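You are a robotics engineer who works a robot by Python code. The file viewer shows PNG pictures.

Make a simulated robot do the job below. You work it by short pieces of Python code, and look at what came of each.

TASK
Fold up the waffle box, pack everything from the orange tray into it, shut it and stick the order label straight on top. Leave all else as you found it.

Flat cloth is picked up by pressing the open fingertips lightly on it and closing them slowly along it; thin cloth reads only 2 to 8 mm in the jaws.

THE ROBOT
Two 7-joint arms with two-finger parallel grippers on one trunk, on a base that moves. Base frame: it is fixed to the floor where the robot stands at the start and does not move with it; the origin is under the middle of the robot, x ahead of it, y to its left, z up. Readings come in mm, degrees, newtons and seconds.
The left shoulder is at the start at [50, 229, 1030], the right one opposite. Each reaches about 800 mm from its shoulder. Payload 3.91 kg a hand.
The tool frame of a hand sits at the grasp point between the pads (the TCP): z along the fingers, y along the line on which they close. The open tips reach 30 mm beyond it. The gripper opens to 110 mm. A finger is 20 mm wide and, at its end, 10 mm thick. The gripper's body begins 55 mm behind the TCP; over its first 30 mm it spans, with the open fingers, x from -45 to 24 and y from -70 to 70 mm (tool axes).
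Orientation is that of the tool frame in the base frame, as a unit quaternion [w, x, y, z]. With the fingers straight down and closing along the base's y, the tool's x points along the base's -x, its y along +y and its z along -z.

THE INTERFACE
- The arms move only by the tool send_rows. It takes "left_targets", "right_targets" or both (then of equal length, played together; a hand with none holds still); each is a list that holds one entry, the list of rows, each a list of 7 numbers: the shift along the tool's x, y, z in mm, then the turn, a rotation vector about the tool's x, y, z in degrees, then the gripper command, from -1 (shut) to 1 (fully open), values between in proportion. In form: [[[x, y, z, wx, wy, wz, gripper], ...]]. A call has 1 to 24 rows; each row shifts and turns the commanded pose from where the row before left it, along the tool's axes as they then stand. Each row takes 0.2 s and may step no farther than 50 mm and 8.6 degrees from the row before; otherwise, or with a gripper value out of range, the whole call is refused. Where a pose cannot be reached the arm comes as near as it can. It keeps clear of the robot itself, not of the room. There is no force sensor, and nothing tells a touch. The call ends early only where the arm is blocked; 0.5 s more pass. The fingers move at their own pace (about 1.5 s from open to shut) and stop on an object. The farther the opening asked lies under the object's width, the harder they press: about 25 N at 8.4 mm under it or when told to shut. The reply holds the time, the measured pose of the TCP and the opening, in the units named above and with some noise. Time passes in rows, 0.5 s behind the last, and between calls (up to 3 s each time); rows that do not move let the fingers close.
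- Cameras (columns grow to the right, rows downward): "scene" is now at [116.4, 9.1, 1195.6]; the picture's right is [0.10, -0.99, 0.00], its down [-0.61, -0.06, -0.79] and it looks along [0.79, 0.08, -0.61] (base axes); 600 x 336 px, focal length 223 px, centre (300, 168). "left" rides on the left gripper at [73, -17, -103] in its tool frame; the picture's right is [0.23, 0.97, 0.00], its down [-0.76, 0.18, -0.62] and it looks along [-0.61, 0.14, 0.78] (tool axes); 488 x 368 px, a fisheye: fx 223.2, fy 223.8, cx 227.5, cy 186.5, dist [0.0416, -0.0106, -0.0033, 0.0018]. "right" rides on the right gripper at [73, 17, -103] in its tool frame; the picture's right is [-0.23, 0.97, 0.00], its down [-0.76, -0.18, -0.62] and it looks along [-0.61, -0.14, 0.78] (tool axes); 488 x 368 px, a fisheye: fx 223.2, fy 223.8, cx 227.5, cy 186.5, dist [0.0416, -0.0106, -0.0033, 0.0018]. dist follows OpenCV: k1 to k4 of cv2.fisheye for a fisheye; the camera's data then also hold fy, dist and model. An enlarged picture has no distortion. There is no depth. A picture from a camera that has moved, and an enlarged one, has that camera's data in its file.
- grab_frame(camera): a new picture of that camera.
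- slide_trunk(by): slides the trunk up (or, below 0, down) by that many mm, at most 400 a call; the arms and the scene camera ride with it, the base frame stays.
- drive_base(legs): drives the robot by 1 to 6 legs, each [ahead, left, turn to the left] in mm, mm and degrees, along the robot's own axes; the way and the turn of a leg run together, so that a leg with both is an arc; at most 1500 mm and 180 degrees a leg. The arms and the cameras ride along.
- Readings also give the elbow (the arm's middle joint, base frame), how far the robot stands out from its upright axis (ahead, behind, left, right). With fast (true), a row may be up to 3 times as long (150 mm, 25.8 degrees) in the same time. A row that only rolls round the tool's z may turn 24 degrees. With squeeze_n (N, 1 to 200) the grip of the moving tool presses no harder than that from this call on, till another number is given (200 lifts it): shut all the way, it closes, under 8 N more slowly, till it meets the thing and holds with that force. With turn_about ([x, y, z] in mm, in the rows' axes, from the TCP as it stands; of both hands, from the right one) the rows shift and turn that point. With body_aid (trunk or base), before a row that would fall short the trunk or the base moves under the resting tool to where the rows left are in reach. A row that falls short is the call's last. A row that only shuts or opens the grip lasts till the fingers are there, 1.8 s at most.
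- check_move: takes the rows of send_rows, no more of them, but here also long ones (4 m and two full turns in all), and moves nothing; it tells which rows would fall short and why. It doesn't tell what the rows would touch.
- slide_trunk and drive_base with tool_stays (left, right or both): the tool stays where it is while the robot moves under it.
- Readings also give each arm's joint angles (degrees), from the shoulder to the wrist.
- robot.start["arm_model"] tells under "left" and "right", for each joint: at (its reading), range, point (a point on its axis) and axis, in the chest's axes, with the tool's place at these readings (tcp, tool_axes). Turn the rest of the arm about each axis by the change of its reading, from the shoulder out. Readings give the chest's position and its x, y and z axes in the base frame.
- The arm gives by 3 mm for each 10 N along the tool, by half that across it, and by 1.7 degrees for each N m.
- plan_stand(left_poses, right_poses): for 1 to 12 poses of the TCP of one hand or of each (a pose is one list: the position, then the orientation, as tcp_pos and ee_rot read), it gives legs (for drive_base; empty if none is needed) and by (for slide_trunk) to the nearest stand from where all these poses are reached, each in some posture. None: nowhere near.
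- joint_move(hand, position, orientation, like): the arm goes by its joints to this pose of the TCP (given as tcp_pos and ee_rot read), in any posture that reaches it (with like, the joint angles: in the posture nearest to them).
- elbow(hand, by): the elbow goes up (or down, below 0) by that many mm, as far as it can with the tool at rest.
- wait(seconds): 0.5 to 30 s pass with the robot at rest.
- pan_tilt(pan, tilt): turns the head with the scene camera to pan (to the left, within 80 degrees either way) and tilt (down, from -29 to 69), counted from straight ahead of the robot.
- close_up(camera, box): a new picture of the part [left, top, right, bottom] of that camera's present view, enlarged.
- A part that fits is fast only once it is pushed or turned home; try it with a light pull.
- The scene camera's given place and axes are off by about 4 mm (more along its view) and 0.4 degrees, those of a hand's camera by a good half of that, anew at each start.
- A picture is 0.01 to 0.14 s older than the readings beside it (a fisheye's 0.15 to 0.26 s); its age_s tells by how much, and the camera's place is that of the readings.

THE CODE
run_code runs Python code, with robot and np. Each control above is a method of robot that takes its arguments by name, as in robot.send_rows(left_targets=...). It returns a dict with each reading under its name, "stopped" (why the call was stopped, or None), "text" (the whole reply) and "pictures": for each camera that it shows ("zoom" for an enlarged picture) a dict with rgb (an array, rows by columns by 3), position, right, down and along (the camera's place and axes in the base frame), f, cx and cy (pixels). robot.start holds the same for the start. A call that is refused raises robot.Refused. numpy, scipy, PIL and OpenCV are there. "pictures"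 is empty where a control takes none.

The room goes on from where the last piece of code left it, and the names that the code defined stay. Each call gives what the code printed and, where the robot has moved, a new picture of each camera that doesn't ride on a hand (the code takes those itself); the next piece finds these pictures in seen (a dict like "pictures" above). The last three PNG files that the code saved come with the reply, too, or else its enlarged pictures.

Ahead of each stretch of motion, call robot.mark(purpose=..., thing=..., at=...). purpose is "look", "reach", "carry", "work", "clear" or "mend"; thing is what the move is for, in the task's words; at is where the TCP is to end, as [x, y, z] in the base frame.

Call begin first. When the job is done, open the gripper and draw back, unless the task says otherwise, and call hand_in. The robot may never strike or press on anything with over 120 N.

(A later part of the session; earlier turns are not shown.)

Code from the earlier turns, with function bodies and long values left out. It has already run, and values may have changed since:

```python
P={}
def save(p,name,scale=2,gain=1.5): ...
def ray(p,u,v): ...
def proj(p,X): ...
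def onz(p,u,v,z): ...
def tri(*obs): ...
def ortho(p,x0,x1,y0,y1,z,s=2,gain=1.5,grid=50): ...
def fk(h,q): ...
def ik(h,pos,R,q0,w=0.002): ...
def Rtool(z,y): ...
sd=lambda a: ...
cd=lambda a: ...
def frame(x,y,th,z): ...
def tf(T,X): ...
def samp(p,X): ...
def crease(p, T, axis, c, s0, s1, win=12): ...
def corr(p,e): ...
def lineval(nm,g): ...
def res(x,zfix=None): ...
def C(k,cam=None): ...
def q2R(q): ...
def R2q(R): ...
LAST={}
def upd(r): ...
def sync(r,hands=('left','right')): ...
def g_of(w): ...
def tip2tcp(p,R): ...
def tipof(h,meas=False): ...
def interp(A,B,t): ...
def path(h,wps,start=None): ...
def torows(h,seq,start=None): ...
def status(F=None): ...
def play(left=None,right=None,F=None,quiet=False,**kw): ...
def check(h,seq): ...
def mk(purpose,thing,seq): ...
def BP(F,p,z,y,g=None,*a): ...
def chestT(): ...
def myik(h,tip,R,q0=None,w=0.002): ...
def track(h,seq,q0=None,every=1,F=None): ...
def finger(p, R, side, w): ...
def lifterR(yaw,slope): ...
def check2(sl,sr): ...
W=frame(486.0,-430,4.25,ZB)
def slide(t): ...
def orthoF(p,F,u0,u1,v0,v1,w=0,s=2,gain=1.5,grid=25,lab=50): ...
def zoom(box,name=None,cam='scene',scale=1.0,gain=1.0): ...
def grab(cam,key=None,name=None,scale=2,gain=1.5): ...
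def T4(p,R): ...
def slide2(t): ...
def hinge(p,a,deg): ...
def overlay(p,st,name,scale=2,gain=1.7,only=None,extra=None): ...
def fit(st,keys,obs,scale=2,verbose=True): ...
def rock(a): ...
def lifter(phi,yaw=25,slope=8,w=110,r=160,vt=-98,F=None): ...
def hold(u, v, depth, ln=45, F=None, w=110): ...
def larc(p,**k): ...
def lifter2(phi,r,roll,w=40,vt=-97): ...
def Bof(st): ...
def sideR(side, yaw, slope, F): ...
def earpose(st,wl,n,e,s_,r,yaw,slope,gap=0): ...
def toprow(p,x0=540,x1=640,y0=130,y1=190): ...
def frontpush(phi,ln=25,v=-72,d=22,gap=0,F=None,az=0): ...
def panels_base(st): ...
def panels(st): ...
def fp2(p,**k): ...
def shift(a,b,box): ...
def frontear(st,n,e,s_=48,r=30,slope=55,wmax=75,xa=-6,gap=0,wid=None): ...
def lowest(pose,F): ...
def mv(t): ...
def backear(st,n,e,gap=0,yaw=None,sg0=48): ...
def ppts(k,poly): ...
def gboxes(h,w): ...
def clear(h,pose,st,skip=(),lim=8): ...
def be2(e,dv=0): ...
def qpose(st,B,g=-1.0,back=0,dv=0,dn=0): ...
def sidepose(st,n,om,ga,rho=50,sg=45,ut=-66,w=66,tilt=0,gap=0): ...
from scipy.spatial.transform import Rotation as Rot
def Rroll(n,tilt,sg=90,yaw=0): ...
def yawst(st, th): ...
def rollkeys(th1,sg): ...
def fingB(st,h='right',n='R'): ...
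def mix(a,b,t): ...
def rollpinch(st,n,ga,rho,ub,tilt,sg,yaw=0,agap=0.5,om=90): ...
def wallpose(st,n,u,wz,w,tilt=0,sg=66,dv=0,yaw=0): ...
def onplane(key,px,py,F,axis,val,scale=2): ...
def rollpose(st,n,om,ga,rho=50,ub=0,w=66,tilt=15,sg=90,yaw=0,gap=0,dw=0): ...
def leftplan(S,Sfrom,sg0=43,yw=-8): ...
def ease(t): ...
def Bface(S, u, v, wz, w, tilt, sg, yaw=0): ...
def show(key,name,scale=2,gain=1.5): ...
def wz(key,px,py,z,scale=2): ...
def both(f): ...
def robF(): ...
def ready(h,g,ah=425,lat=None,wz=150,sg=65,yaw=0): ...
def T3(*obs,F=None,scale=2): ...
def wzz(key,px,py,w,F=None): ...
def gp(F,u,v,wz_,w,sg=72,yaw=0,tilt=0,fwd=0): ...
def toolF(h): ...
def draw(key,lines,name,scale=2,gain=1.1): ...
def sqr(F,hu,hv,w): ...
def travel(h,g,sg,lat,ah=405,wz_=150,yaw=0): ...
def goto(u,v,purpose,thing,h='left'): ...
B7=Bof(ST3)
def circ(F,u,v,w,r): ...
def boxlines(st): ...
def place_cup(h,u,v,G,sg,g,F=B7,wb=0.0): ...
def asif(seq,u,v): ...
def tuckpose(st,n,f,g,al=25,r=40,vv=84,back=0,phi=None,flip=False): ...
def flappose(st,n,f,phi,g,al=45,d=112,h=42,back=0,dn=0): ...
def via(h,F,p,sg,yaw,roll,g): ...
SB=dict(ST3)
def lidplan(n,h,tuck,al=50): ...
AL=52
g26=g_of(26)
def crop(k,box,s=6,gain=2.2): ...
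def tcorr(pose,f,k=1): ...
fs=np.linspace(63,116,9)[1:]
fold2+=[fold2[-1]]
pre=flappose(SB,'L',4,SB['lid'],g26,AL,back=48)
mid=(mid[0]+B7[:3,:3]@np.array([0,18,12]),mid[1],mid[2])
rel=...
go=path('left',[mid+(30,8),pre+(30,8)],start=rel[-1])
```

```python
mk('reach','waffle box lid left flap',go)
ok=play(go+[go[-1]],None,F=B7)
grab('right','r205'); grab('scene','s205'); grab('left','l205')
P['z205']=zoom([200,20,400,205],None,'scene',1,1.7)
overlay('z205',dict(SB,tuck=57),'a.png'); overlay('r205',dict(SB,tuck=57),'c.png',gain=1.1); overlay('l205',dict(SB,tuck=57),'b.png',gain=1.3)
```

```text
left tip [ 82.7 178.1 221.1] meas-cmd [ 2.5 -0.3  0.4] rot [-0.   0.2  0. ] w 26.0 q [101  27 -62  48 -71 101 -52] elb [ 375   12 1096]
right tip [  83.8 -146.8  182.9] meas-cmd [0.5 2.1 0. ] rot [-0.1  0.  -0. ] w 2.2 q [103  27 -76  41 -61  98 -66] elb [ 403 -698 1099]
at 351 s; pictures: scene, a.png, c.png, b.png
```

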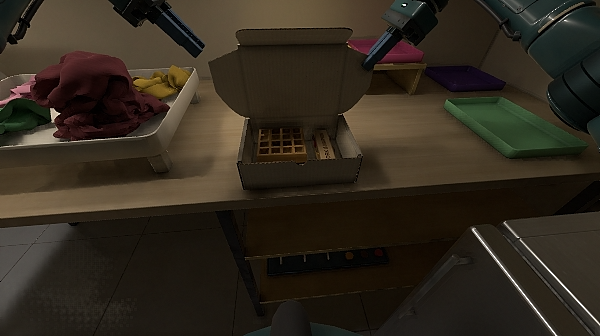

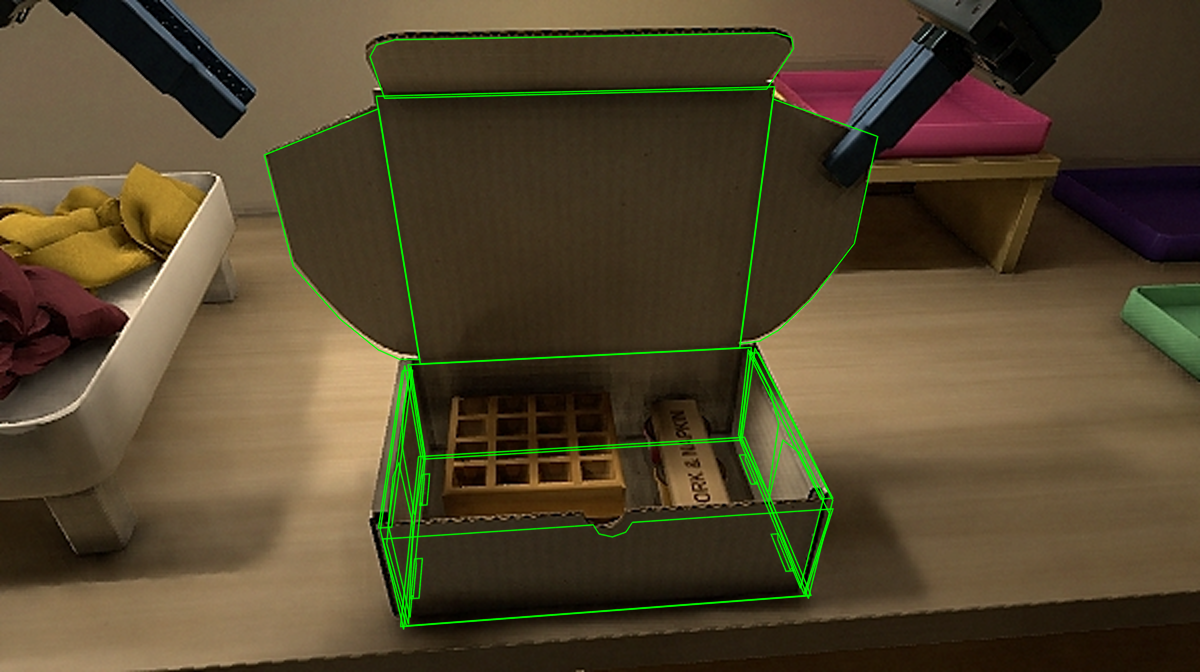

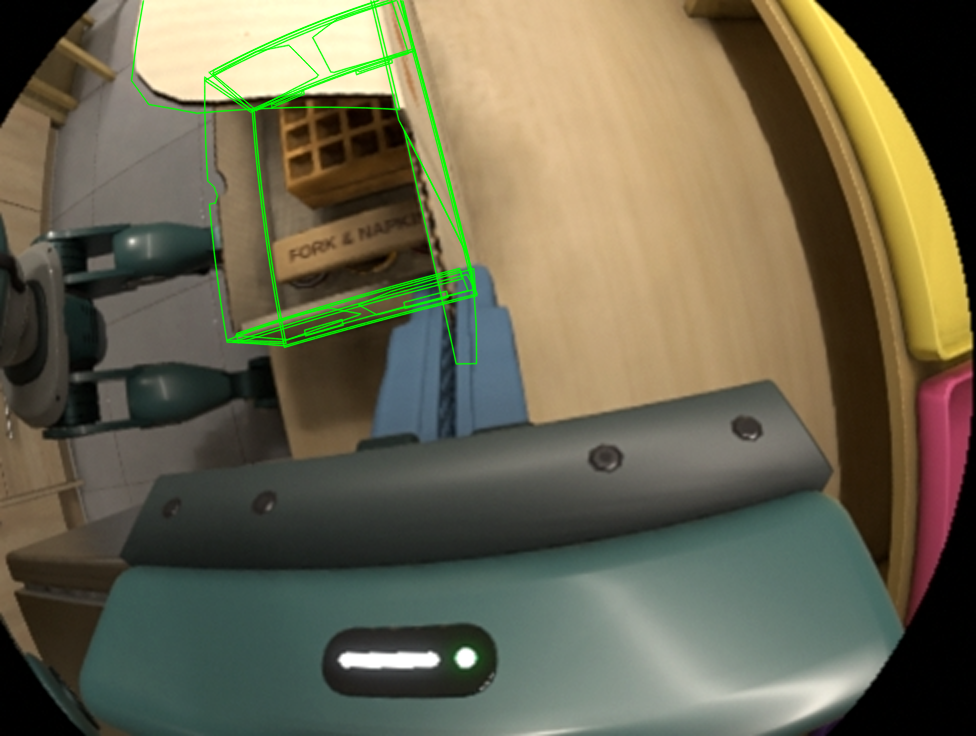

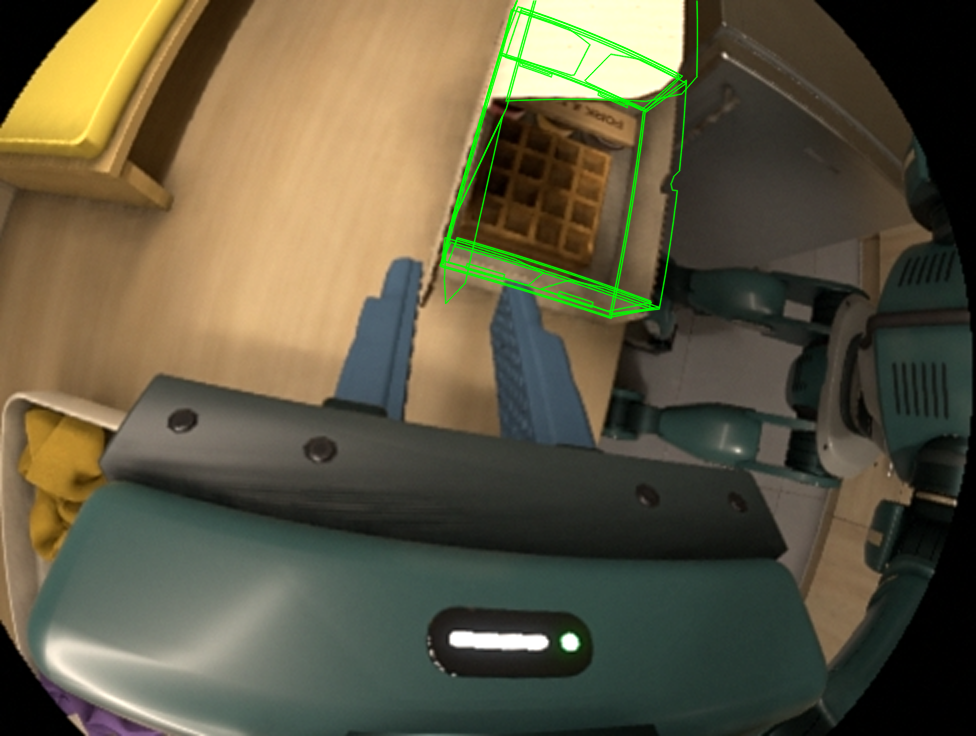

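```python
P['zl205']=zoom([195,20,360,175],None,'left'); P['zr205']=zoom([90,25,255,185],None,'right')
print(P['zl205']['rgb'].shape,P['zr205']['rgb'].shape)
save(P['z205'],'a.png',2,2.0); save(P['zl205'],'b.png',2,1.3); save(P['zr205'],'c.png',2,1.2)
T,O=panels(SB)
for k in O: print(k,[tuple(np.round(x,1)) for x in O[k]] if not k.startswith('slot') else '')
```

```text
(488, 488, 3) (488, 488, 3)
base [(np.float64(-81.4), np.float64(-118.2)), (np.float64(-81.4), np.float64(118.2)), (np.float64(81.4), np.float64(118.2)), (np.float64(81.4), np.float64(-118.2))]
F [(np.float64(-81.4), np.float64(-115.3)), (np.float64(-154.0), np.float64(-115.3)), (np.int64(-154), np.int64(-10)), (np.int64(-147), np.int64(-7)), (np.int64(-144), np.int64(0)), (np.int64(-147), np.int64(7)), (np.int64(-154), np.int64(10)), (np.float64(-154.0), np.float64(115.3)), (np.float64(-81.4), np.float64(115.3))]
B [(np.float64(81.4), np.float64(-115.0)), (np.int64(154), np.int64(-115)), (np.int64(154), np.int64(115)), (np.float64(81.4), np.float64(115.0))]
lid [(np.float64(154.2), np.float64(-107.0)), (np.int64(313), np.int64(-107)), (np.int64(313), np.int64(107)), (np.float64(154.2), np.float64(107.0))]
tuck [(np.int64(313), np.int64(-103)), (np.int64(364), np.int64(-101)), (np.int64(376), np.int64(-96)), (np.int64(381), np.int64(-87)), (np.int64(381), np.int64(87)), (np.int64(376), np.int64(96)), (np.int64(364), np.int64(101)), (np.int64(313), np.int64(103))]
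eFL [(np.int64(-85), np.int64(115)), (np.int64(-152), np.int64(115)), (np.int64(-149), np.int64(167)), (np.float64(-137.0), np.float64(191.5)), (np.float64(-87.0), np.float64(191.5)), (np.int64(-85), np.int64(189))]
eBL [(np.int64(85), np.int64(115)), (np.int64(152), np.int64(115)), (np.int64(149), np.int64(167)), (np.float64(137.0), np.float64(191.5)), (np.float64(87.0), np.float64(191.5)), (np.int64(85), np.int64(189))]
fL [(np.float64(157.5), np.float64(107.0)), (np.int64(159), np.int64(120)), (np.int64(167), np.int64(132)), (np.int64(190), np.int64(151)), (np.float64(225.0), np.float64(170.5)), (np.float64(287.0), np.float64(170.5)), (np.int64(307), np.int64(107))]
oL [(np.float64(-82.0), np.float64(118.2)), (np.float64(-82.0), np.float64(191.8)), (np.float64(82.0), np.float64(191.8)), (np.float64(82.0), np.float64(118.2))]
sL [(np.float64(-78.5), np.float64(191.8)), (np.float64(-78.5), np.float64(198.4)), (np.float64(78.5), np.float64(198.4)), (np.float64(78.5), np.float64(191.8))]
iL [(np.float64(-78.5), np.float64(198.4)), (np.int64(-76), np.int64(269)), (np.int64(-59), np.int64(269)), (np.float64(-57.0), np.float64(272.5)), (np.float64(-29.0), np.float64(272.5)), (np.int64(-27), np.int64(269)), (np.int64(27), np.int64(269)), (np.float64(29.0), np.float64(272.5)), (np.float64(57.0), np.float64(272.5)), (np.int64(59), np.int64(269)), (np.int64(76), np.int64(269)), (np.float64(78.5), np.float64(198.4))]
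slotL-1 
slotL1 
eFR [(np.int64(-85), np.int64(-115)), (np.int64(-152), np.int64(-115)), (np.int64(-149), np.int64(-167)), (np.float64(-137.0), np.float64(-191.5)), (np.float64(-87.0), np.float64(-191.5)), (np.int64(-85), np.int64(-189))]
eBR [(np.int64(85), np.int64(-115)), (np.int64(152), np.int64(-115)), (np.int64(149), np.int64(-167)), (np.float64(137.0), np.float64(-191.5)), (np.float64(87.0), np.float64(-191.5)), (np.int64(85), np.int64(-189))]
fR [(np.float64(157.5), np.float64(-107.0)), (np.int64(159), np.int64(-120)), (np.int64(167), np.int64(-132)), (np.int64(190), np.int64(-151)), (np.float64(225.0), np.float64(-170.5)), (np.float64(287.0), np.float64(-170.5)), (np.int64(307), np.int64(-107))]
oR [(np.float64(-82.0), np.float64(-118.2)), (np.float64(-82.0), np.float64(-191.8)), (np.float64(82.0), np.float64(-191.8)), (np.float64(82.0), np.float64(-118.2))]
sR [(np.float64(-78.5), np.float64(-191.8)), (np.float64(-78.5), np.float64(-198.4)), (np.float64(78.5), np.float64(-198.4)), (np.float64(78.5), np.float64(-191.8))]
iR [(np.float64(-78.5), np.float64(-198.4)), (np.int64(-76), np.int64(-269)), (np.int64(-59), np.int64(-269)), (np.float64(-57.0), np.float64(-272.5)), (np.float64(-29.0), np.float64(-272.5)), (np.int64(-27), np.int64(-269)), (np.int64(27), np.int64(-269)), (np.float64(29.0), np.float64(-272.5)), (np.float64(57.0), np.float64(-272.5)), (np.int64(59), np.int64(-269)), (np.int64(76), np.int64(-269)), (np.float64(78.5), np.float64(-198.4))]
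slotR-1 
slotR1
at 351 s; pictures: a.png, b.png, c.png
```

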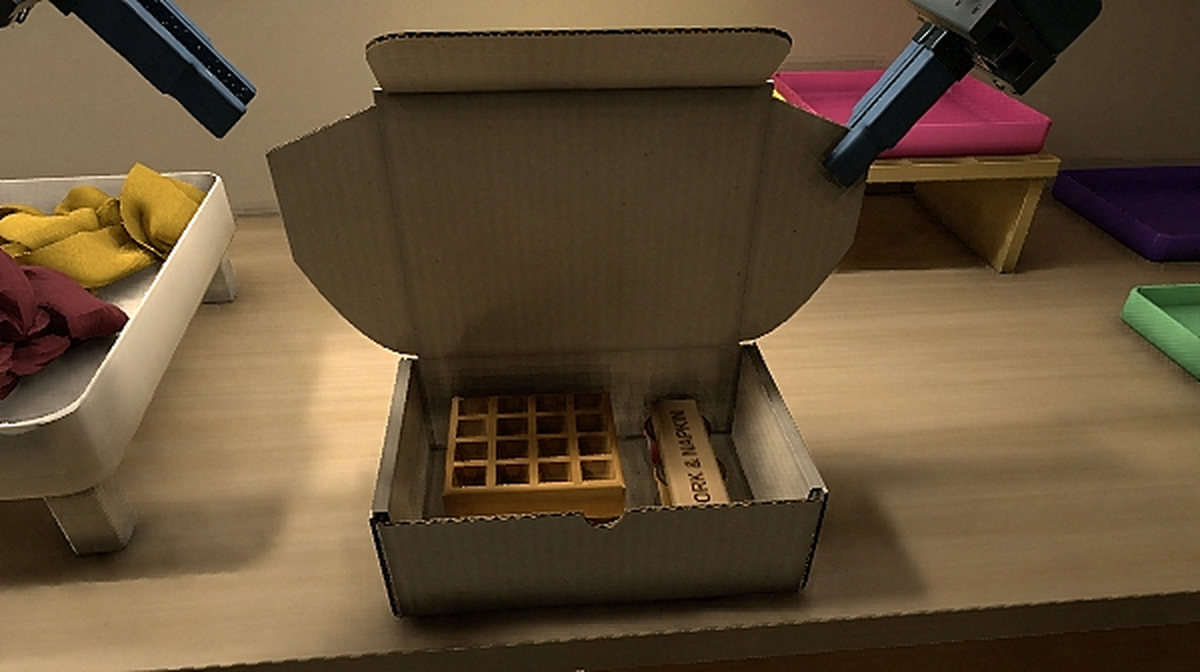

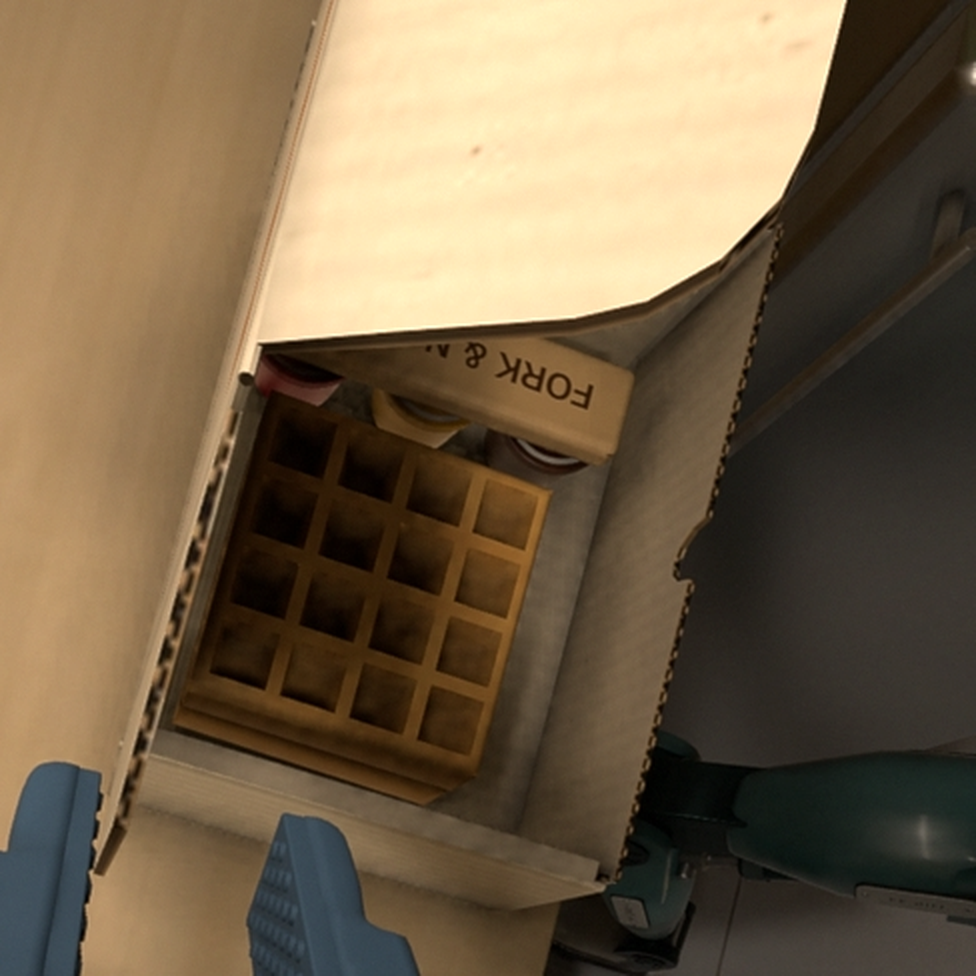

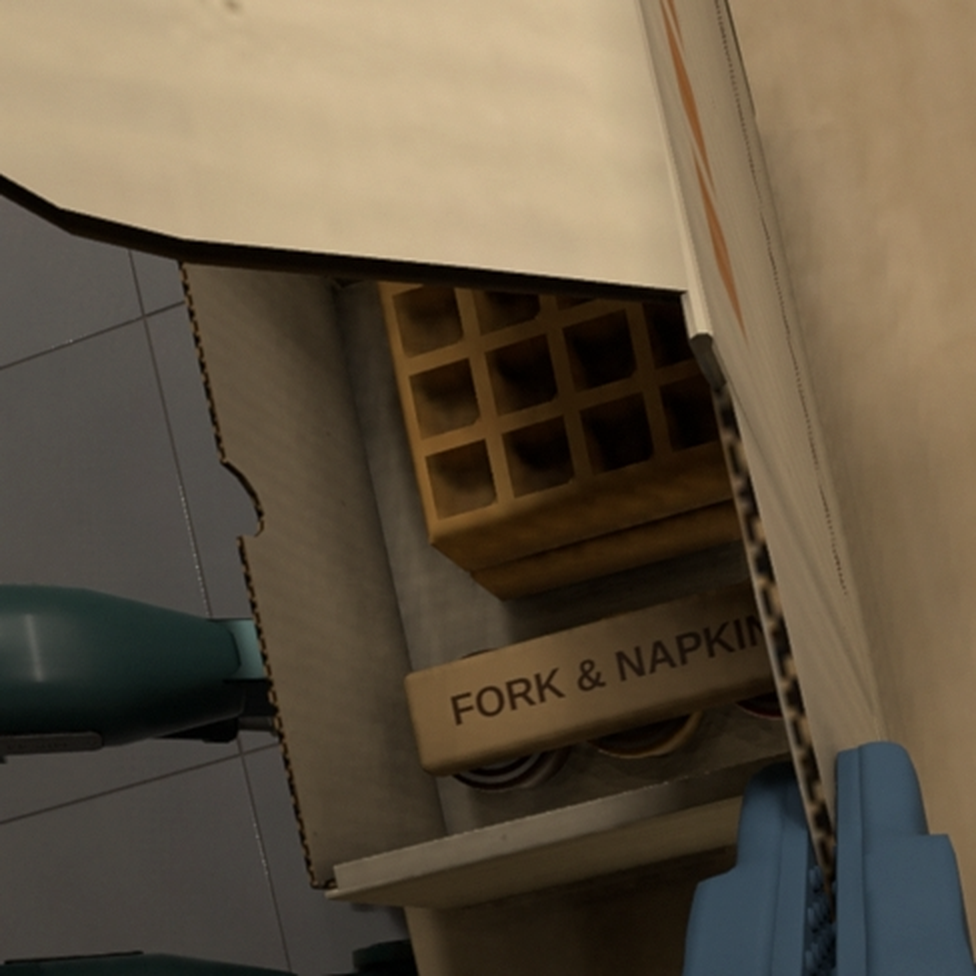

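```python
obs=[('z205','F',(-154,10,-1.5),(583,515)),('z205','F',(-154,-10,-1.5),(625,512)),('z205','F',(-154,115,-1.5),(383,524)),('z205','F',(-154,-115,-1.5),(816,498)),
('z205','base',(-83,119,-2),(398,616)),('z205','base',(-83,-119,-2),(802,589)),('z205','lid',(313,107),(374,92)),('z205','lid',(313,-107),(773,84)),
('z205','fL',(287,170.5),(266,154)),('z205','fL',(225,170.5),(294,262)),('z205','fR',(225,-170.5),(853,244)),('z205','lid',(155,107),(418,359)),('z205','lid',(155,-107),(740,343)),
('zl205','F',(-154,-10,-1.5),(709,520)),('zl205','F',(-154,10,-1.5),(692,582)),('zl205','F',(-154,115,-1.5),(615,878)),('zl205','lid',(313,107,-1.5),(246,380)),('zl205','fL',(287,170.5,-1.5),(100,873)),
('zr205','F',(-154,10,-1.5),(224,462)),('zr205','F',(-154,-10,-1.5),(241,539)),('zr205','F',(-154,-115,-1.5),(315,884)),('zr205','lid',(313,-107,-1.5),(703,342))]
S4=fit(dict(SB,tuck=57),['u','v','th','F','B','lid','fL','fR'],obs)
S4b=fit(dict(SB,tuck=57),['u','v','th','F','B','lid','fL','fR','pitch','w'],obs)
overlay('z205',S4,'a.png'); overlay('zl205',S4,'b.png',gain=1.2); overlay('zr205',S4,'c.png',gain=1.2)
pr=flappose(S4,'R',S4['fR'],S4['lid'],-1,AL); print(tf(np.linalg.inv(B7),pr[0]), tf(np.linalg.inv(B7),tipof('right',True)[0]))
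print(tf(np.linalg.inv(B7),flappose(S4,'L',S4['fL'],S4['lid'],-1,AL,back=48)[0]))
```

```text
{'u': 110.4, 'v': 63.1, 'th': -0.6, 'F': 83.6, 'B': 91.6, 'lid': -0.8, 'fL': -0.8, 'fR': 6.0} res [ 0.2  2.   3.7  2.4  2.7  1.   1.3  2.   2.8  1.9  1.2  0.8  3.2  1.5  3.1  1.8  1.5 10.7  1.2  1.6  0.1  1.7]
{'u': 110.4, 'v': 63.1, 'th': -0.6, 'F': 83.5, 'B': 91.2, 'lid': -0.0, 'fL': -0.8, 'fR': 5.7, 'pitch': -0.1, 'w': -0.2} res [ 0.2  2.   3.7  2.5  2.7  1.   1.6  2.2  2.4  1.6  1.4  0.6  3.4  1.5  3.1  1.8  1.4 10.6  1.3  1.6  0.1  1.7]
[  82.14 -146.32  183.  ] [  83.83 -146.84  182.92]
[ 91.57 180.9  220.9 ]
at 351 s; pictures: a.png, b.png, c.png
```

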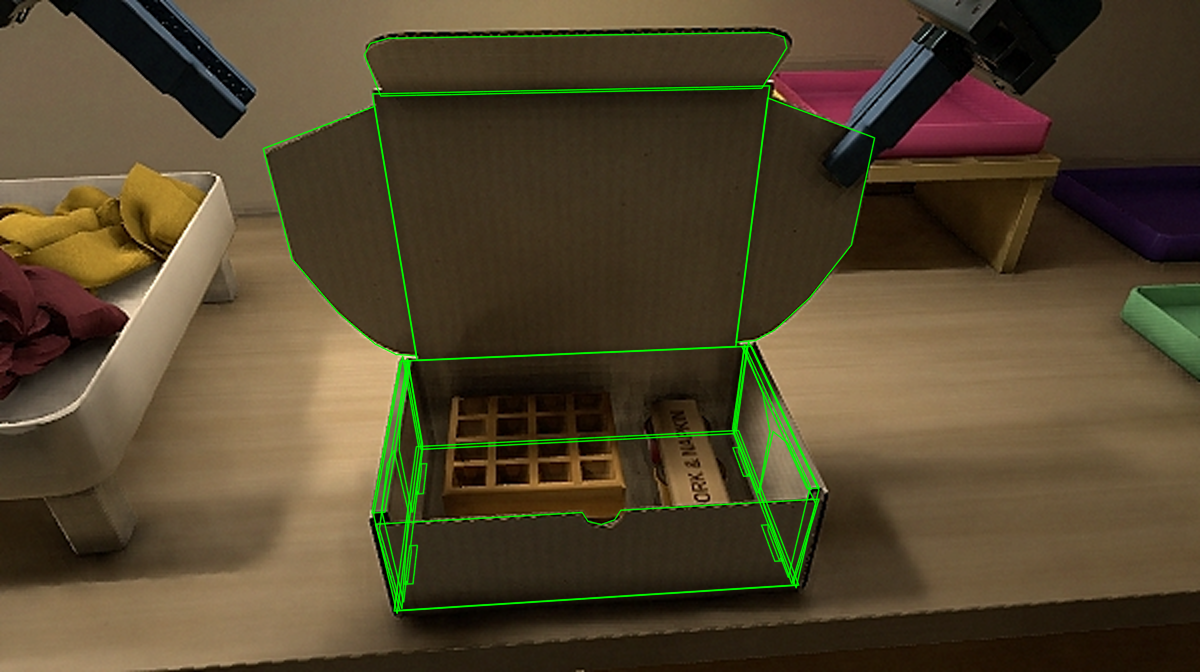

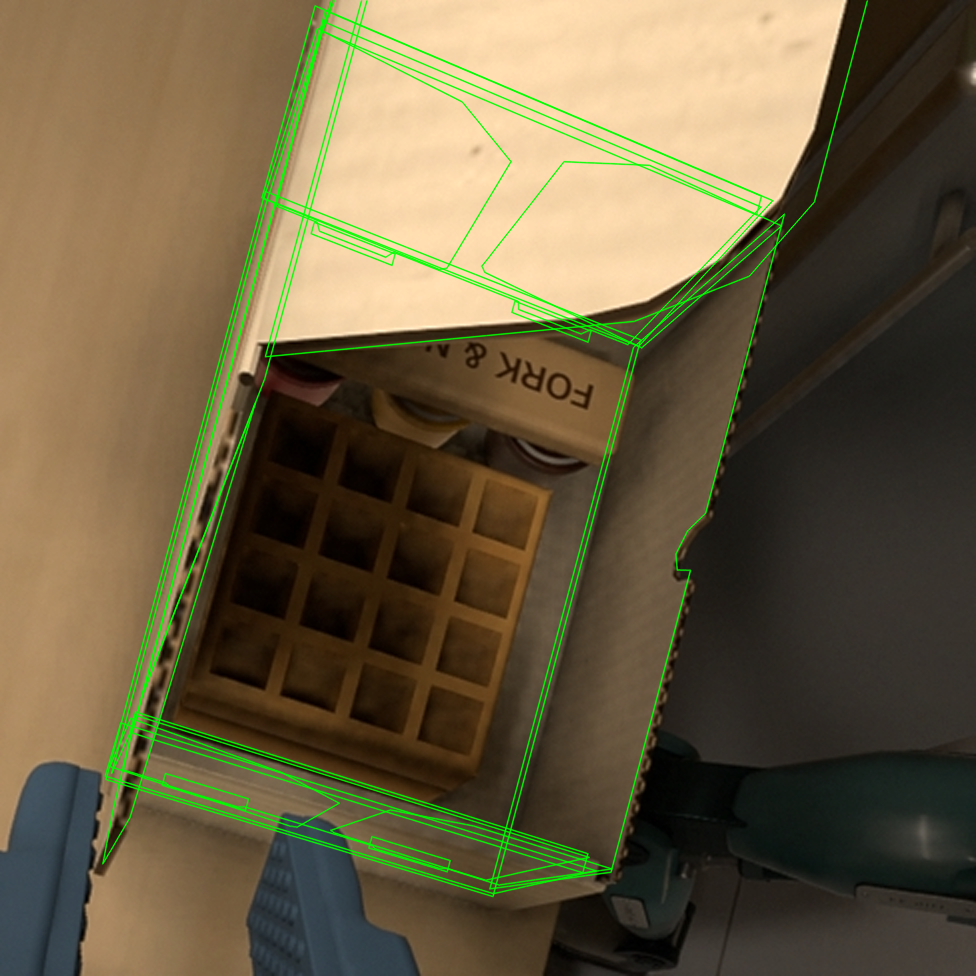

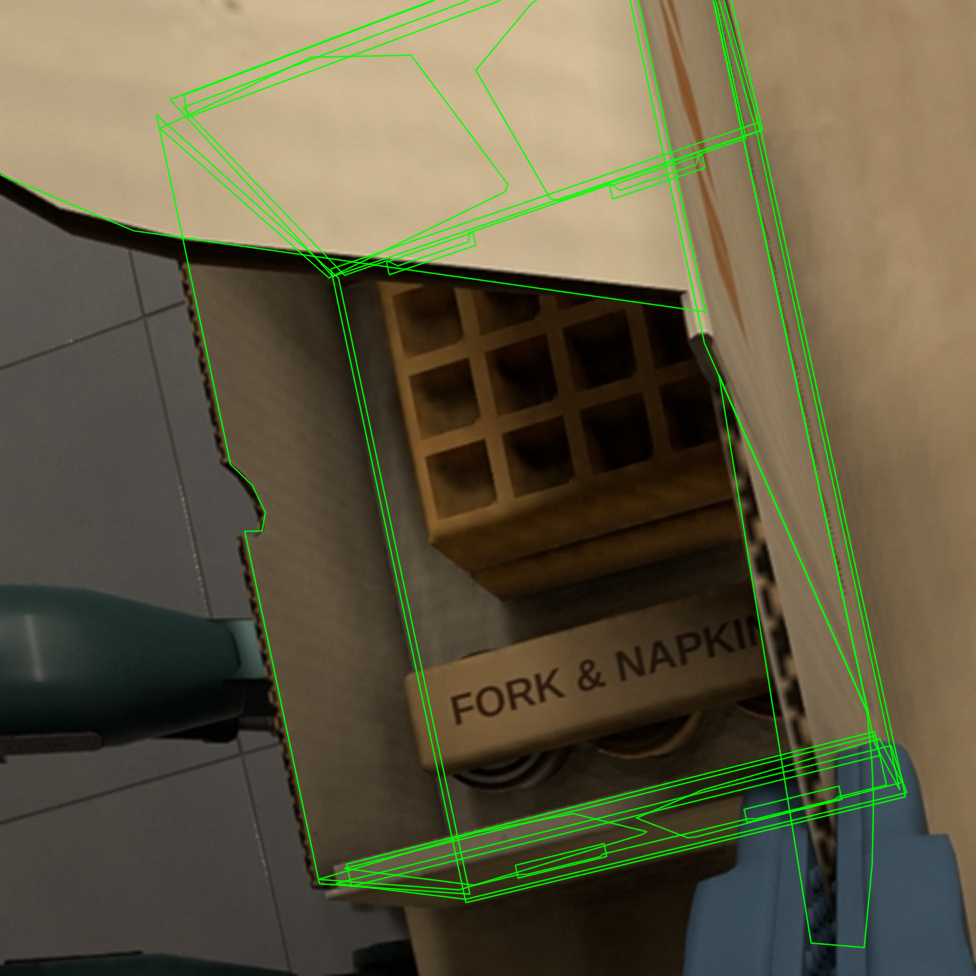

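```python
obs[17]=('zl205','fL',(225,170.5,-1.5),(100,873)); obs.append(('zl205','fL',(287,170.5,-1.5),(122,826)))
obs.append(('zr205','fR',(287,-170.5,-1.5),(838,945))); obs=obs[:-1]
S4=fit(dict(SB,tuck=57),['u','v','th','F','B','lid','fL','fR'],obs)
B8=Bof(S4); B8i=np.linalg.inv(B8)
sync(LAST,('left',))
tR,RR=tipof('right',True)
T,O=panels(S4); print('right tip in flap coords',tf(np.linalg.inv(T['fR']),tR).round(1))
print('rot diff',np.degrees(Rot.from_matrix(B8[:3,:3].T@RR@flappose(S4,'R',S4['fR'],S4['lid'],-1,AL)[1].T@B8[:3,:3]).as_rotvec()).round(1))
for n,h in(('L','left'),('R','right')):
    for f,ph in((0,0),(45,0),(70,0),(93,0),(93,25),(93,40),(93,50),(93,55),(93,60)):
        st=dict(S4,lid=ph,fL=f,fR=f)
        p=flappose(S4,n,f,ph,g_of(2),AL)
        print(n,f,ph,tf(B8i,p[0]).round(),clear(h,p,st,skip=(('f'+n,'tip'),('f'+n,'fin')),lim=10))
```

```text
{'u': 110.4, 'v': 62.8, 'th': -0.7, 'F': 83.6, 'B': 91.4, 'lid': -0.4, 'fL': 0.7, 'fR': 5.2} res [0.2 1.9 3.5 2.7 2.6 0.8 1.  1.5 2.3 1.4 0.7 0.2 2.8 1.6 3.2 2.  1.7 2.8 1.3 1.4 0.3 1.4 2.4]
right tip in flap coords [ 265.9 -148.9   -3. ]
rot diff [-0.2  0.4  3.1]
L 0 0 [ 77. 149. 183.] []
L 45 0 [ 47. 137. 182.] []
L 70 0 [ 37. 121. 182.] []
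L 93 0 [ 35. 105. 182.] []
L 93 25 [ -8. 105. 153.] []
L 93 40 [-26. 105. 127.] []
L 93 50 [-34. 105. 108.] []
L 93 55 [-37. 105.  98.] ['oL/fin-:9.5', 'sL/fin-:9.7']
L 93 60 [-39. 105.  88.] ['F/fin+:-3.5', 'F/fin-:-4.2', 'eFL/tip-:1.6', 'eFL/fin-:-2.2', 'oL/tip-:2.3', 'oL/fin-:-3.4', 'sL/tip+:7.7', 'sL/fin+:7.7', 'sL/tip-:-0.7', 'sL/fin-:-3.7', 'iL/tip+:7.7', 'iL/fin+:7.7', 'iL/tip-:-0.7', 'iL/fin-:-3.7']
R 0 0 [  77. -149.  183.] []
R 45 0 [  47. -137.  182.] []
R 70 0 [  37. -121.  182.] []
R 93 0 [  35. -105.  182.] []
R 93 25 [  -8. -105.  153.] []
R 93 40 [ -26. -105.  127.] []
R 93 50 [ -34. -105.  108.] []
R 93 55 [ -37. -105.   98.] ['oR/fin+:9.5', 'sR/fin+:9.7']
R 93 60 [ -39. -105.   88.] ['F/fin+:-4.2', 'F/fin-:-3.5', 'eFR/tip+:1.4', 'eFR/fin+:-2.2', 'oR/tip+:2.3', 'oR/fin+:-3.5', 'sR/tip+:-0.7', 'sR/fin+:-3.9', 'sR/tip-:7.7', 'sR/fin-:7.7', 'iR/tip+:-0.6', 'iR/fin+:-3.7', 'iR/tip-:7.7', 'iR/fin-:7.7']
at 351 s; pictures: none, as the robot has not moved
```

```python
S4['fR']=2.5
sl=path('left',[flappose(S4,'L',1,S4['lid'],g26,AL,back=34)+(16,),flappose(S4,'L',1,S4['lid'],g26,AL,back=0)+(17,)])
for p in sl: print(clear('left',p,S4,lim=12))
check('left',sl)
mk('reach','waffle box lid left flap',sl)
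ok=play(sl+[sl[-1]],None,F=B8)
grab('left','l206'); overlay('l206',S4,'b.png',gain=1.3)
```

```text
['fL/tip-:11.9']
['fL/tip+:11.8', 'fL/tip-:11.2']
['fL/tip+:11.7', 'fL/fin+:11.8', 'fL/tip-:11.2', 'fL/fin-:11.2']
left every row is in reach
left tip [ 76.  147.8 184.3] meas-cmd [-0.9 -1.2  1.2] rot [ 0.  -0.4  0.2] w 26.0 q [ 97  25 -62  49 -72  97 -56] elb [ 382    0 1077]
right tip [  75.2 -148.8  182.9] meas-cmd [0.3 2.1 0.1] rot [-0.1  0.   0.2] w 2.2 q [103  27 -76  41 -61  98 -66] elb [ 403 -698 1099]
at 352 s; pictures: scene, b.png
```

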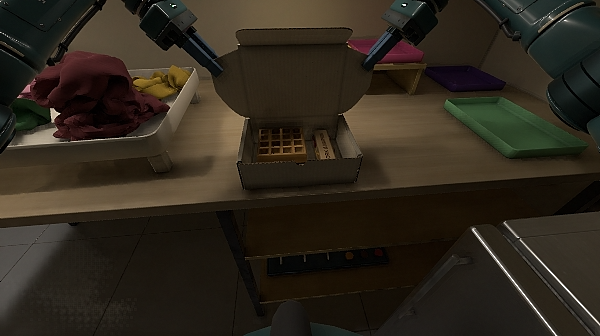

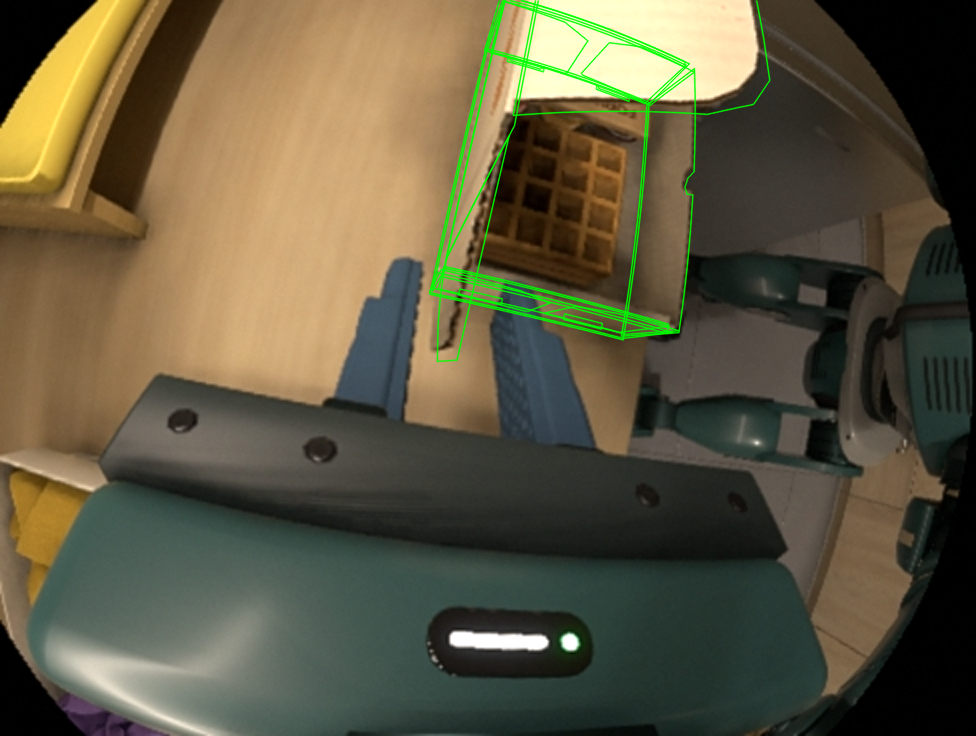

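```python
ph0=S4['lid']
pl=(*tipof('left'),-1.0)
fl=[flappose(S4,'L',f,ph0,-1,AL,dn=0.7) for f in np.linspace(1,94,14)[1:]]
fr=[flappose(S4,'R',f,ph0,-1,AL,dn=0.7) for f in np.linspace(2.5,94,14)[1:]]
phs=np.linspace(ph0,50,10)[1:]
tl=[flappose(S4,'L',94,p_,-1,AL,dn=0.7) for p_ in phs]; tr=[flappose(S4,'R',94,p_,-1,AL,dn=0.7) for p_ in phs]
print(check2(fl+tl,fr+tr))
track('left',fl+tl,every=4); track('right',fr+tr,every=4)
robot.mark(purpose='reach',thing='waffle box lid left flap',at=[float(x) for x in tip2tcp(pl[0],pl[1])])
ok=play([pl],None,F=B8)
```

```text
every row is in reach
True
0 0.0 [ 96  29 -62  59 -73  92 -45] elb [-78 459 216] wr [163 345 356]
4 0.0 [ 96  39 -66  86 -86  80  -3] elb [-102  503  212] wr [ 81 312 355]
8 0.0 [ 100   36  -71   98 -103   83   38] elb [-97 490 232] wr [ 26 244 354]
12 0.0 [ 105   24  -77   95 -113   97   71] elb [-75 431 259] wr [  9 158 353]
16 0.0 [ 102   30  -85  121 -137   98   91] elb [-81 459 236] wr [-84 159 263]
20 0.0 [ 111   22 -117  132 -163  104  122] elb [-78 424 275] wr [-137  160  143]
21 0.0 [ 118   13 -130  132 -163  106  137] elb [-81 377 309] wr [-142  160  111]
0 0.0 [102  34 -76  54 -62  91 -54] elb [-117 -291  240] wr [ 151 -220  356]
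4 0.0 [105  45 -80  83 -74  74 -13] elb [-157 -341  241] wr [  73 -184  354]
8 0.0 [111  45 -86  98 -92  73  31] elb [-161 -337  264] wr [  21 -115  354]
12 0.0 [ 116   33  -91   98 -103   85   68] elb [-135 -288  296] wr [  7 -30 353]
16 0.0 [ 113   41  -96  126 -133   84   92] elb [-151 -322  271] wr [-87 -29 263]
20 0.0 [ 129   24 -137  138 -163   91  137] elb [-144 -247  350] wr [-139  -28  143]
21 4.2 [ 131   11 -146  137 -163   97  152] elb [-134 -183  368] wr [-145  -23  114]
left tip [ 75.1 148.9 186.4] meas-cmd [-1.8 -0.1  3.4] rot [-0.1 -0.4 -0.5] w 2.4 q [ 97  25 -62  49 -72  97 -56] elb [ 382    0 1078]
right tip [  75.3 -148.5  182.9] meas-cmd [0.3 2.4 0. ] rot [-0.1 -0.   0.1] w 2.2 q [103  27 -76  41 -61  98 -66] elb [ 403 -698 1099]
at 353 s; pictures: scene
```

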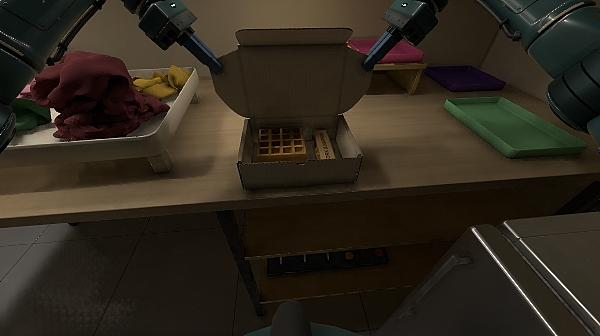

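```python
for h in('left','right'):
    print(h,[np.round(j['range']).tolist() for j in robot.start['arm_model'][h]['joints']] if 'joints' in robot.start['arm_model'][h] else robot.start['arm_model'][h].keys())
def shift(seq,du,dz): return [(p+W[:3,:3]@np.array([du,0,-dz]),R,g) for p,R,g in seq]
for du,dz in((0,0),(80,0),(130,0),(0,120),(60,80)):
    print('--- back',du,'up',dz)
    for h,a,b in(('left',fl,tl),('right',fr,tr)):
        q=None
        for p in a: q,e=myik(h,p[0],p[1],q,0.01)
        for k in np.linspace(0,1,5): 
            p=shift([a[-1]],du*k,dz*k)[0]; q,e=myik(h,p[0],p[1],q,0.01)
        q0=q.copy()
        for p in shift(b,du,dz): q,e=myik(h,p[0],p[1],q,0.01)
        print(h,q0.round(),q.round(),round(e,1))
```

```text
left dict_keys(['at', 'range', 'point', 'axis', 'slides', 'tcp', 'tool_axes'])
right dict_keys(['at', 'range', 'point', 'axis', 'slides', 'tcp', 'tool_axes'])
--- back 0 up 0
left [ 105.   24.  -77.   95. -113.   97.   71.] [ 118.   13. -130.  132. -163.  106.  137.] 0.0
right [ 116.   33.  -91.   98. -103.   85.   68.] [ 131.   11. -146.  137. -163.   97.  152.] 4.2
--- back 80 up 0
left [ 104.   18.  -79.   74. -115.   89.   59.] [ 122.   11. -137.  118. -163.   89.  140.] 0.0
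right [ 112.   25.  -92.   77. -104.   79.   56.] [ 129.   12. -146.  121. -163.   83.  147.] 11.6
--- back 130 up 0
left [ 104.   11.  -80.   57. -116.   83.   50.] [ 121.    9. -141.  108. -163.   80.  141.] 0.0
right [ 110.   18.  -92.   60. -103.   76.   47.] [ 126.   12. -146.  110. -163.   75.  145.] 13.9
--- back 0 up 120
left [  94.   27.  -85.  103. -123.   90.   80.] [ 106.   -3. -146.  121. -163.  110.  156.] 4.5
right [ 105.   36.  -98.  107. -116.   77.   78.] [ 108.    4. -146.  126. -163.  108.  155.] 32.3
--- back 60 up 80
left [  97.   22.  -83.   87. -120.   86.   68.] [ 114.    0. -146.  116. -163.   97.  153.] 2.5
right [ 107.   30.  -96.   90. -111.   75.   66.] [ 116.    8. -146.  119. -163.   94.  150.] 27.4
at 353 s; pictures: none, as the robot has not moved
```

```python
print(np.round(robot.start['arm_model']['left']['range']).tolist(), np.round(robot.start['arm_model']['right']['range']).tolist())
T,O=panels(S4)
dL=tf(np.linalg.inv(T['fL']),tipof('left',True)[0]); print(dL)
def lidpt(st,phi,d,v,off=0):
    T=panels(dict(st,lid=phi))[0]['lid']; return tf(T,np.array([154.2+d,v,-3.0-off]))
def tuckpt(st,phi,f,r,v,off=0):
    T=panels(dict(st,lid=phi,tuck=f))[0]['tuck']; return tf(T,np.array([313+r,v,-3.0-off]))
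def touch(pt,R,nrm,g=-1.0,half=(10,10)):
    """tip pose such that the closed fingertips' foremost edge touches the plane (pt,nrm)"""
    ext=abs(R[:,0]@nrm)*half[0]+abs(R[:,1]@nrm)*half[1]
    e=-(np.sign(R[:,0]@nrm)*R[:,0]*half[0]*(abs(R[:,0]@nrm)>0.05)+np.sign(R[:,1]@nrm)*R[:,1]*half[1]*(abs(R[:,1]@nrm)>0.05))
    return (pt-e,R,g)
for ph,f in((43,57),(50,75),(57,92),(62,103),(66,106),(70,106),(74,100),(80,95),(88.6,90)):
    print(ph,f,'tip',tf(B8i,tuckpt(S4,ph,f,68,0)).round(),'r38',tf(B8i,tuckpt(S4,ph,f,38,0)).round(),'crease',tf(B8i,tuckpt(S4,ph,f,0,0)).round(),'lid125',tf(B8i,lidpt(S4,ph,125,0)).round())
print('front wall top',tf(B8i,tf(T['F'],np.array([[-154,0,0],[-154,0,-3.]]))).round(1))
print('fork end',T3(('zl205',632,372),('zr205',428,770),F=B8,scale=2),T3(('zl205',612,455),('zr205',405,678),F=B8,scale=2))
```

```text
[[-66.0, 170.0], [-23.0, 147.0], [-147.0, 147.0], [2.0, 144.0], [-164.0, 164.0], [-115.0, 115.0], [-172.0, 172.0]] [[-66.0, 170.0], [-23.0, 147.0], [-147.0, 147.0], [2.0, 144.0], [-164.0, 164.0], [-115.0, 115.0], [-172.0, 172.0]]
[269.39 148.92   0.48]
43 57 tip [-98.   0. 173.] r38 [-69.   0. 179.] crease [-32.   0. 186.] lid125 [ -7.   0. 162.]
50 75 tip [-100.    0.  131.] r38 [-76.   0. 149.] crease [-45.   0. 172.] lid125 [-17.   0. 150.]
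57 92 tip [-91.  -0.  96.] r38 [-76.  -0. 122.] crease [-57.  -0. 155.] lid125 [-26.   0. 138.]
62 103 tip [-80.   0.  77.] r38 [-73.   0. 106.] crease [-64.   0. 143.] lid125 [-31.   0. 129.]
66 106 tip [-76.   0.  65.] r38 [-73.   0.  95.] crease [-68.  -0. 132.] lid125 [-35.   0. 121.]
70 106 tip [-75.   0.  54.] r38 [-74.   0.  84.] crease [-72.   0. 122.] lid125 [-38.  -0. 113.]
74 100 tip [-81.   0.  44.] r38 [-79.   0.  74.] crease [-76.   0. 111.] lid125 [-41.   0. 104.]
80 95 tip [-83.   0.  27.] r38 [-81.   0.  57.] crease [-79.   0.  95.] lid125 [-44.   0.  91.]
88.6 90 tip [-81.   0.   3.] r38 [-81.   0.  33.] crease [-81.   0.  71.] lid125 [-45.   0.  73.]
front wall top [[-88.    0.   70.8]
 [-91.    0.   70.5]]
fork end (array([-67.5, -78.2,  32. ]), [0.6, 0.6]) (array([-68.9, -46.6,  31.3]), [0.9, 0.9])
at 353 s; pictures: none, as the robot has not moved
```

```python
def Rup(F,sg,yaw): return F[:3,:3]@Rroll('L',0,sg,yaw)@Rot.from_euler('z',180,degrees=True).as_matrix()
def bpts(h,pose):
    p,R,g=pose[:3]; out=[]
    for n,(lo,hi) in gboxes(h,(g+1)*55).items():
        G=np.stack(np.meshgrid(*[np.linspace(a,b,max(2,int((b-a)/12)+1)) for a,b in zip(lo,hi)]),-1).reshape(-1,3); out.append(G)
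    return np.concatenate(out)@R.T+p
from scipy.spatial import cKDTree
def hh(pl,pr): return round(float(cKDTree(bpts('left',pl)).query(bpts('right',pr))[0].min()),1)
def lidtouch(st,phi,d,v,sg,yaw,off=0,g=-1.0):
    F=Bof(st); R=Rup(F,sg,yaw); T=panels(dict(st,lid=phi))[0]['lid']; n=-T[:3,2]
    corners=np.array([[a,b,0] for a in(-9,9) for b in(-9,9)])@R.T
    c=lidpt(st,phi,d,v,off); return (c-n*(corners@n).min(),R,g)
def tucktouch(st,phi,f,r,v,sg,yaw,off=0,g=-1.0):
    F=Bof(st); R=Rup(F,sg,yaw); T=panels(dict(st,lid=phi,tuck=f))[0]['tuck']; n=-T[:3,2]
    corners=np.array([[a,b,0] for a in(-9,9) for b in(-9,9)])@R.T
    k=np.argmin(corners@n); e=corners[k]-F[:3,1]*(corners[k]@F[:3,1])
    return (tuckpt(st,phi,f,r,v,off)-e,R,g)
PH=43
prof=[(43,57,42),(47,72,42),(52,86,41),(57,97,40),(62,104,38),(66,105,35),(69,104,31)]
for sgL,yawL in((30,-12),(40,-12)):
  qL=qR=None
  for p in fl+tl[:-1]: qL,e=myik('left',p[0],p[1],qL,0.01)
  for p in fr+tr[:-1]: qR,e=myik('right',p[0],p[1],qR,0.01)
  print(qL.round(),qR.round())
  for ph,f,r in prof:
    st=dict(S4,lid=ph,tuck=f,fL=90,fR=90)
    a=tucktouch(S4,ph,f,r,45,sgL,yawL); b=lidtouch(S4,ph,125,-50,55,15)
    for _ in range(3): qL,eL=myik('left',a[0],a[1],qL,0.01); qR,eR=myik('right',b[0],b[1],qR,0.01)
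    print(ph,f,tf(B8i,a[0]).round(),clear('left',a,st,lim=8),clear('right',b,st,lim=8),hh(a,b),qL.round(),round(eL,1),qR.round(),round(eR,1))
```

```text
[ 111.   22. -117.  132. -163.  104.  122.] [ 129.   24. -137.  138. -163.   91.  137.]
43 57 [-70.  45. 186.] ['tuck/tip+:1.0', 'tuck/tip-:-0.2'] ['lid/tip+:0.8', 'lid/fin+:5.4', 'lid/tip-:0.3', 'lid/fin-:2.1', 'tuck/tip+:6.7', 'tuck/fin+:5.5', 'tuck/tip-:4.3', 'tuck/fin-:2.1'] 39.0 [ 119.   27.  -91.  128. -122.   86.   94.] 0.0 [ 125.   32. -102.  102.  -88.   70.   56.] 0.0
47 72 [-74.  45. 165.] ['tuck/tip+:1.6', 'tuck/tip-:0.1'] ['lid/tip+:0.9', 'lid/fin+:7.2', 'lid/tip-:0.4', 'lid/fin-:4.3', 'tuck/fin+:7.4', 'tuck/tip-:6.2', 'tuck/fin-:4.3'] 44.0 [ 117.   27.  -93.  130. -125.   86.   97.] 0.0 [ 125.   33. -102.  104.  -89.   70.   57.] 0.0
52 86 [-73.  45. 144.] ['tuck/tip+:1.6', 'tuck/tip-:0.1'] ['lid/tip+:1.2', 'lid/tip-:0.4', 'lid/fin-:6.9', 'tuck/fin-:6.9'] 44.1 [ 115.   26.  -95.  131. -129.   86.   99.] 0.0 [ 125.   34. -103.  107.  -90.   69.   59.] 0.0
57 97 [-80.  45. 111.] ['tuck/tip+:2.3', 'tuck/tip-:0.1'] ['lid/tip+:1.5', 'lid/tip-:0.3'] 56.2 [ 112.   25.  -99.  134. -135.   88.  103.] 0.0 [ 125.   34. -103.  109.  -91.   69.   61.] 0.0
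62 104 [-78.  45.  98.] ['tuck/tip+:2.4', 'tuck/tip-:0.0'] ['lid/tip+:1.3', 'lid/tip-:-0.0'] 51.9 [ 110.   25. -100.  134. -137.   87.  105.] 0.0 [ 125.   35. -104.  111.  -92.   68.   63.] 0.0
66 105 [-79.  45.  90.] ['tuck/tip+:2.4', 'tuck/tip-:0.2'] ['lid/tip+:1.0', 'lid/tip-:-0.3'] 49.2 [ 110.   24. -101.  134. -139.   88.  105.] 0.0 [ 124.   35. -104.  113.  -93.   68.   64.] 0.0
69 104 [-81.  45.  86.] ['F/tip+:5.5', 'F/tip-:6.3', 'tuck/tip+:2.0', 'tuck/tip-:-0.5'] ['lid/tip+:0.7', 'lid/tip-:-0.5'] 46.6 [ 109.   24. -102.  135. -139.   88.  106.] 0.0 [ 124.   35. -105.  114.  -94.   68.   66.] 0.0
[ 111.   22. -117.  132. -163.  104.  122.] [ 129.   24. -137.  138. -163.   91.  137.]
43 57 [-69.  45. 185.] ['tuck/tip+:1.1', 'tuck/tip-:-0.0'] ['lid/tip+:0.8', 'lid/fin+:5.4', 'lid/tip-:0.3', 'lid/fin-:2.1', 'tuck/tip+:6.7', 'tuck/fin+:5.5', 'tuck/tip-:4.3', 'tuck/fin-:2.1'] 23.3 [ 116.   27.  -85.  121. -111.   88.   85.] 0.0 [ 125.   32. -102.  102.  -88.   70.   56.] 0.0
47 72 [-72.  45. 164.] ['tuck/tip+:1.5', 'tuck/tip-:0.2'] ['lid/tip+:0.9', 'lid/fin+:7.2', 'lid/tip-:0.4', 'lid/fin-:4.3', 'tuck/fin+:7.4', 'tuck/tip-:6.2', 'tuck/fin-:4.3'] 28.2 [ 114.   27.  -86.  124. -114.   87.   88.] 0.0 [ 125.   33. -102.  104.  -89.   70.   57.] 0.0
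52 86 [-72.  45. 143.] ['tuck/tip+:1.5', 'tuck/tip-:0.3'] ['lid/tip+:1.2', 'lid/tip-:0.4', 'lid/fin-:6.9', 'tuck/fin-:6.9'] 28.3 [ 112.   27.  -88.  125. -117.   87.   90.] 0.0 [ 125.   34. -103.  107.  -90.   69.   59.] 0.0
57 97 [-81.  45. 112.] ['tuck/tip+:2.3', 'tuck/tip-:0.4'] ['lid/tip+:1.5', 'lid/tip-:0.3'] 41.9 [ 110.   26.  -91.  129. -122.   87.   94.] 0.0 [ 125.   34. -103.  109.  -91.   69.   61.] 0.0
62 104 [-80.  45.  99.] ['tuck/tip+:2.2', 'tuck/tip-:-0.1'] ['lid/tip+:1.3', 'lid/tip-:-0.0'] 37.1 [ 108.   26.  -93.  129. -124.   87.   95.] 0.0 [ 125.   35. -104.  111.  -92.   68.   63.] 0.0
66 105 [-81.  45.  91.] ['tuck/tip+:2.2', 'tuck/tip-:0.2'] ['lid/tip+:1.0', 'lid/tip-:-0.3'] 34.3 [ 107.   26.  -94.  130. -125.   87.   96.] 0.0 [ 124.   35. -104.  113.  -93.   68.   64.] 0.0
69 104 [-82.  45.  87.] ['F/tip+:7.1', 'F/tip-:7.2', 'tuck/tip+:1.8', 'tuck/tip-:-0.7'] ['lid/tip+:0.7', 'lid/tip-:-0.5'] 31.8 [ 107.   26.  -94.  130. -126.   87.   97.] 0.0 [ 124.   35. -105.  114.  -94.   68.   66.] 0.0
at 353 s; pictures: none, as the robot has not moved
```

```python
dl=115.0
fl=[flappose(S4,'L',f,ph0,-1,AL,d=dl,dn=0.7) for f in np.linspace(1,94,14)[1:]]
fr=[flappose(S4,'R',f,ph0,-1,AL,dn=0.7) for f in np.linspace(2.5,94,14)[1:]]
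sync(LAST)
print(check2(fl,fr))
mk('work','waffle box lid side flaps',fl)
ok=play(fl[:7],fr[:7],F=B8)
grab('scene','s207'); grab('left','l207'); grab('right','r207')
st=dict(S4,fL=51,fR=51.8)
overlay('s207',st,'a.png'); overlay('l207',st,'b.png',gain=1.2); overlay('r207',st,'c.png',gain=1.2)
```

```text
every row is in reach
True
left tip [ 45.5 131.4 184.9] meas-cmd [ 1.  -1.4 -0.6] rot [0.1 0.1 0.2] w 2.3 q [ 99  39 -69  93 -94  79  18] elb [ 345   63 1080]
right tip [  44.7 -134.9  182.8] meas-cmd [ 0.4 -2.5  0.3] rot [ 0.1  0.1 -0.2] w 2.2 q [110  47 -86  92 -82  70   9] elb [ 344 -790 1108]
at 355 s; pictures: scene, a.png, b.png, c.png
```

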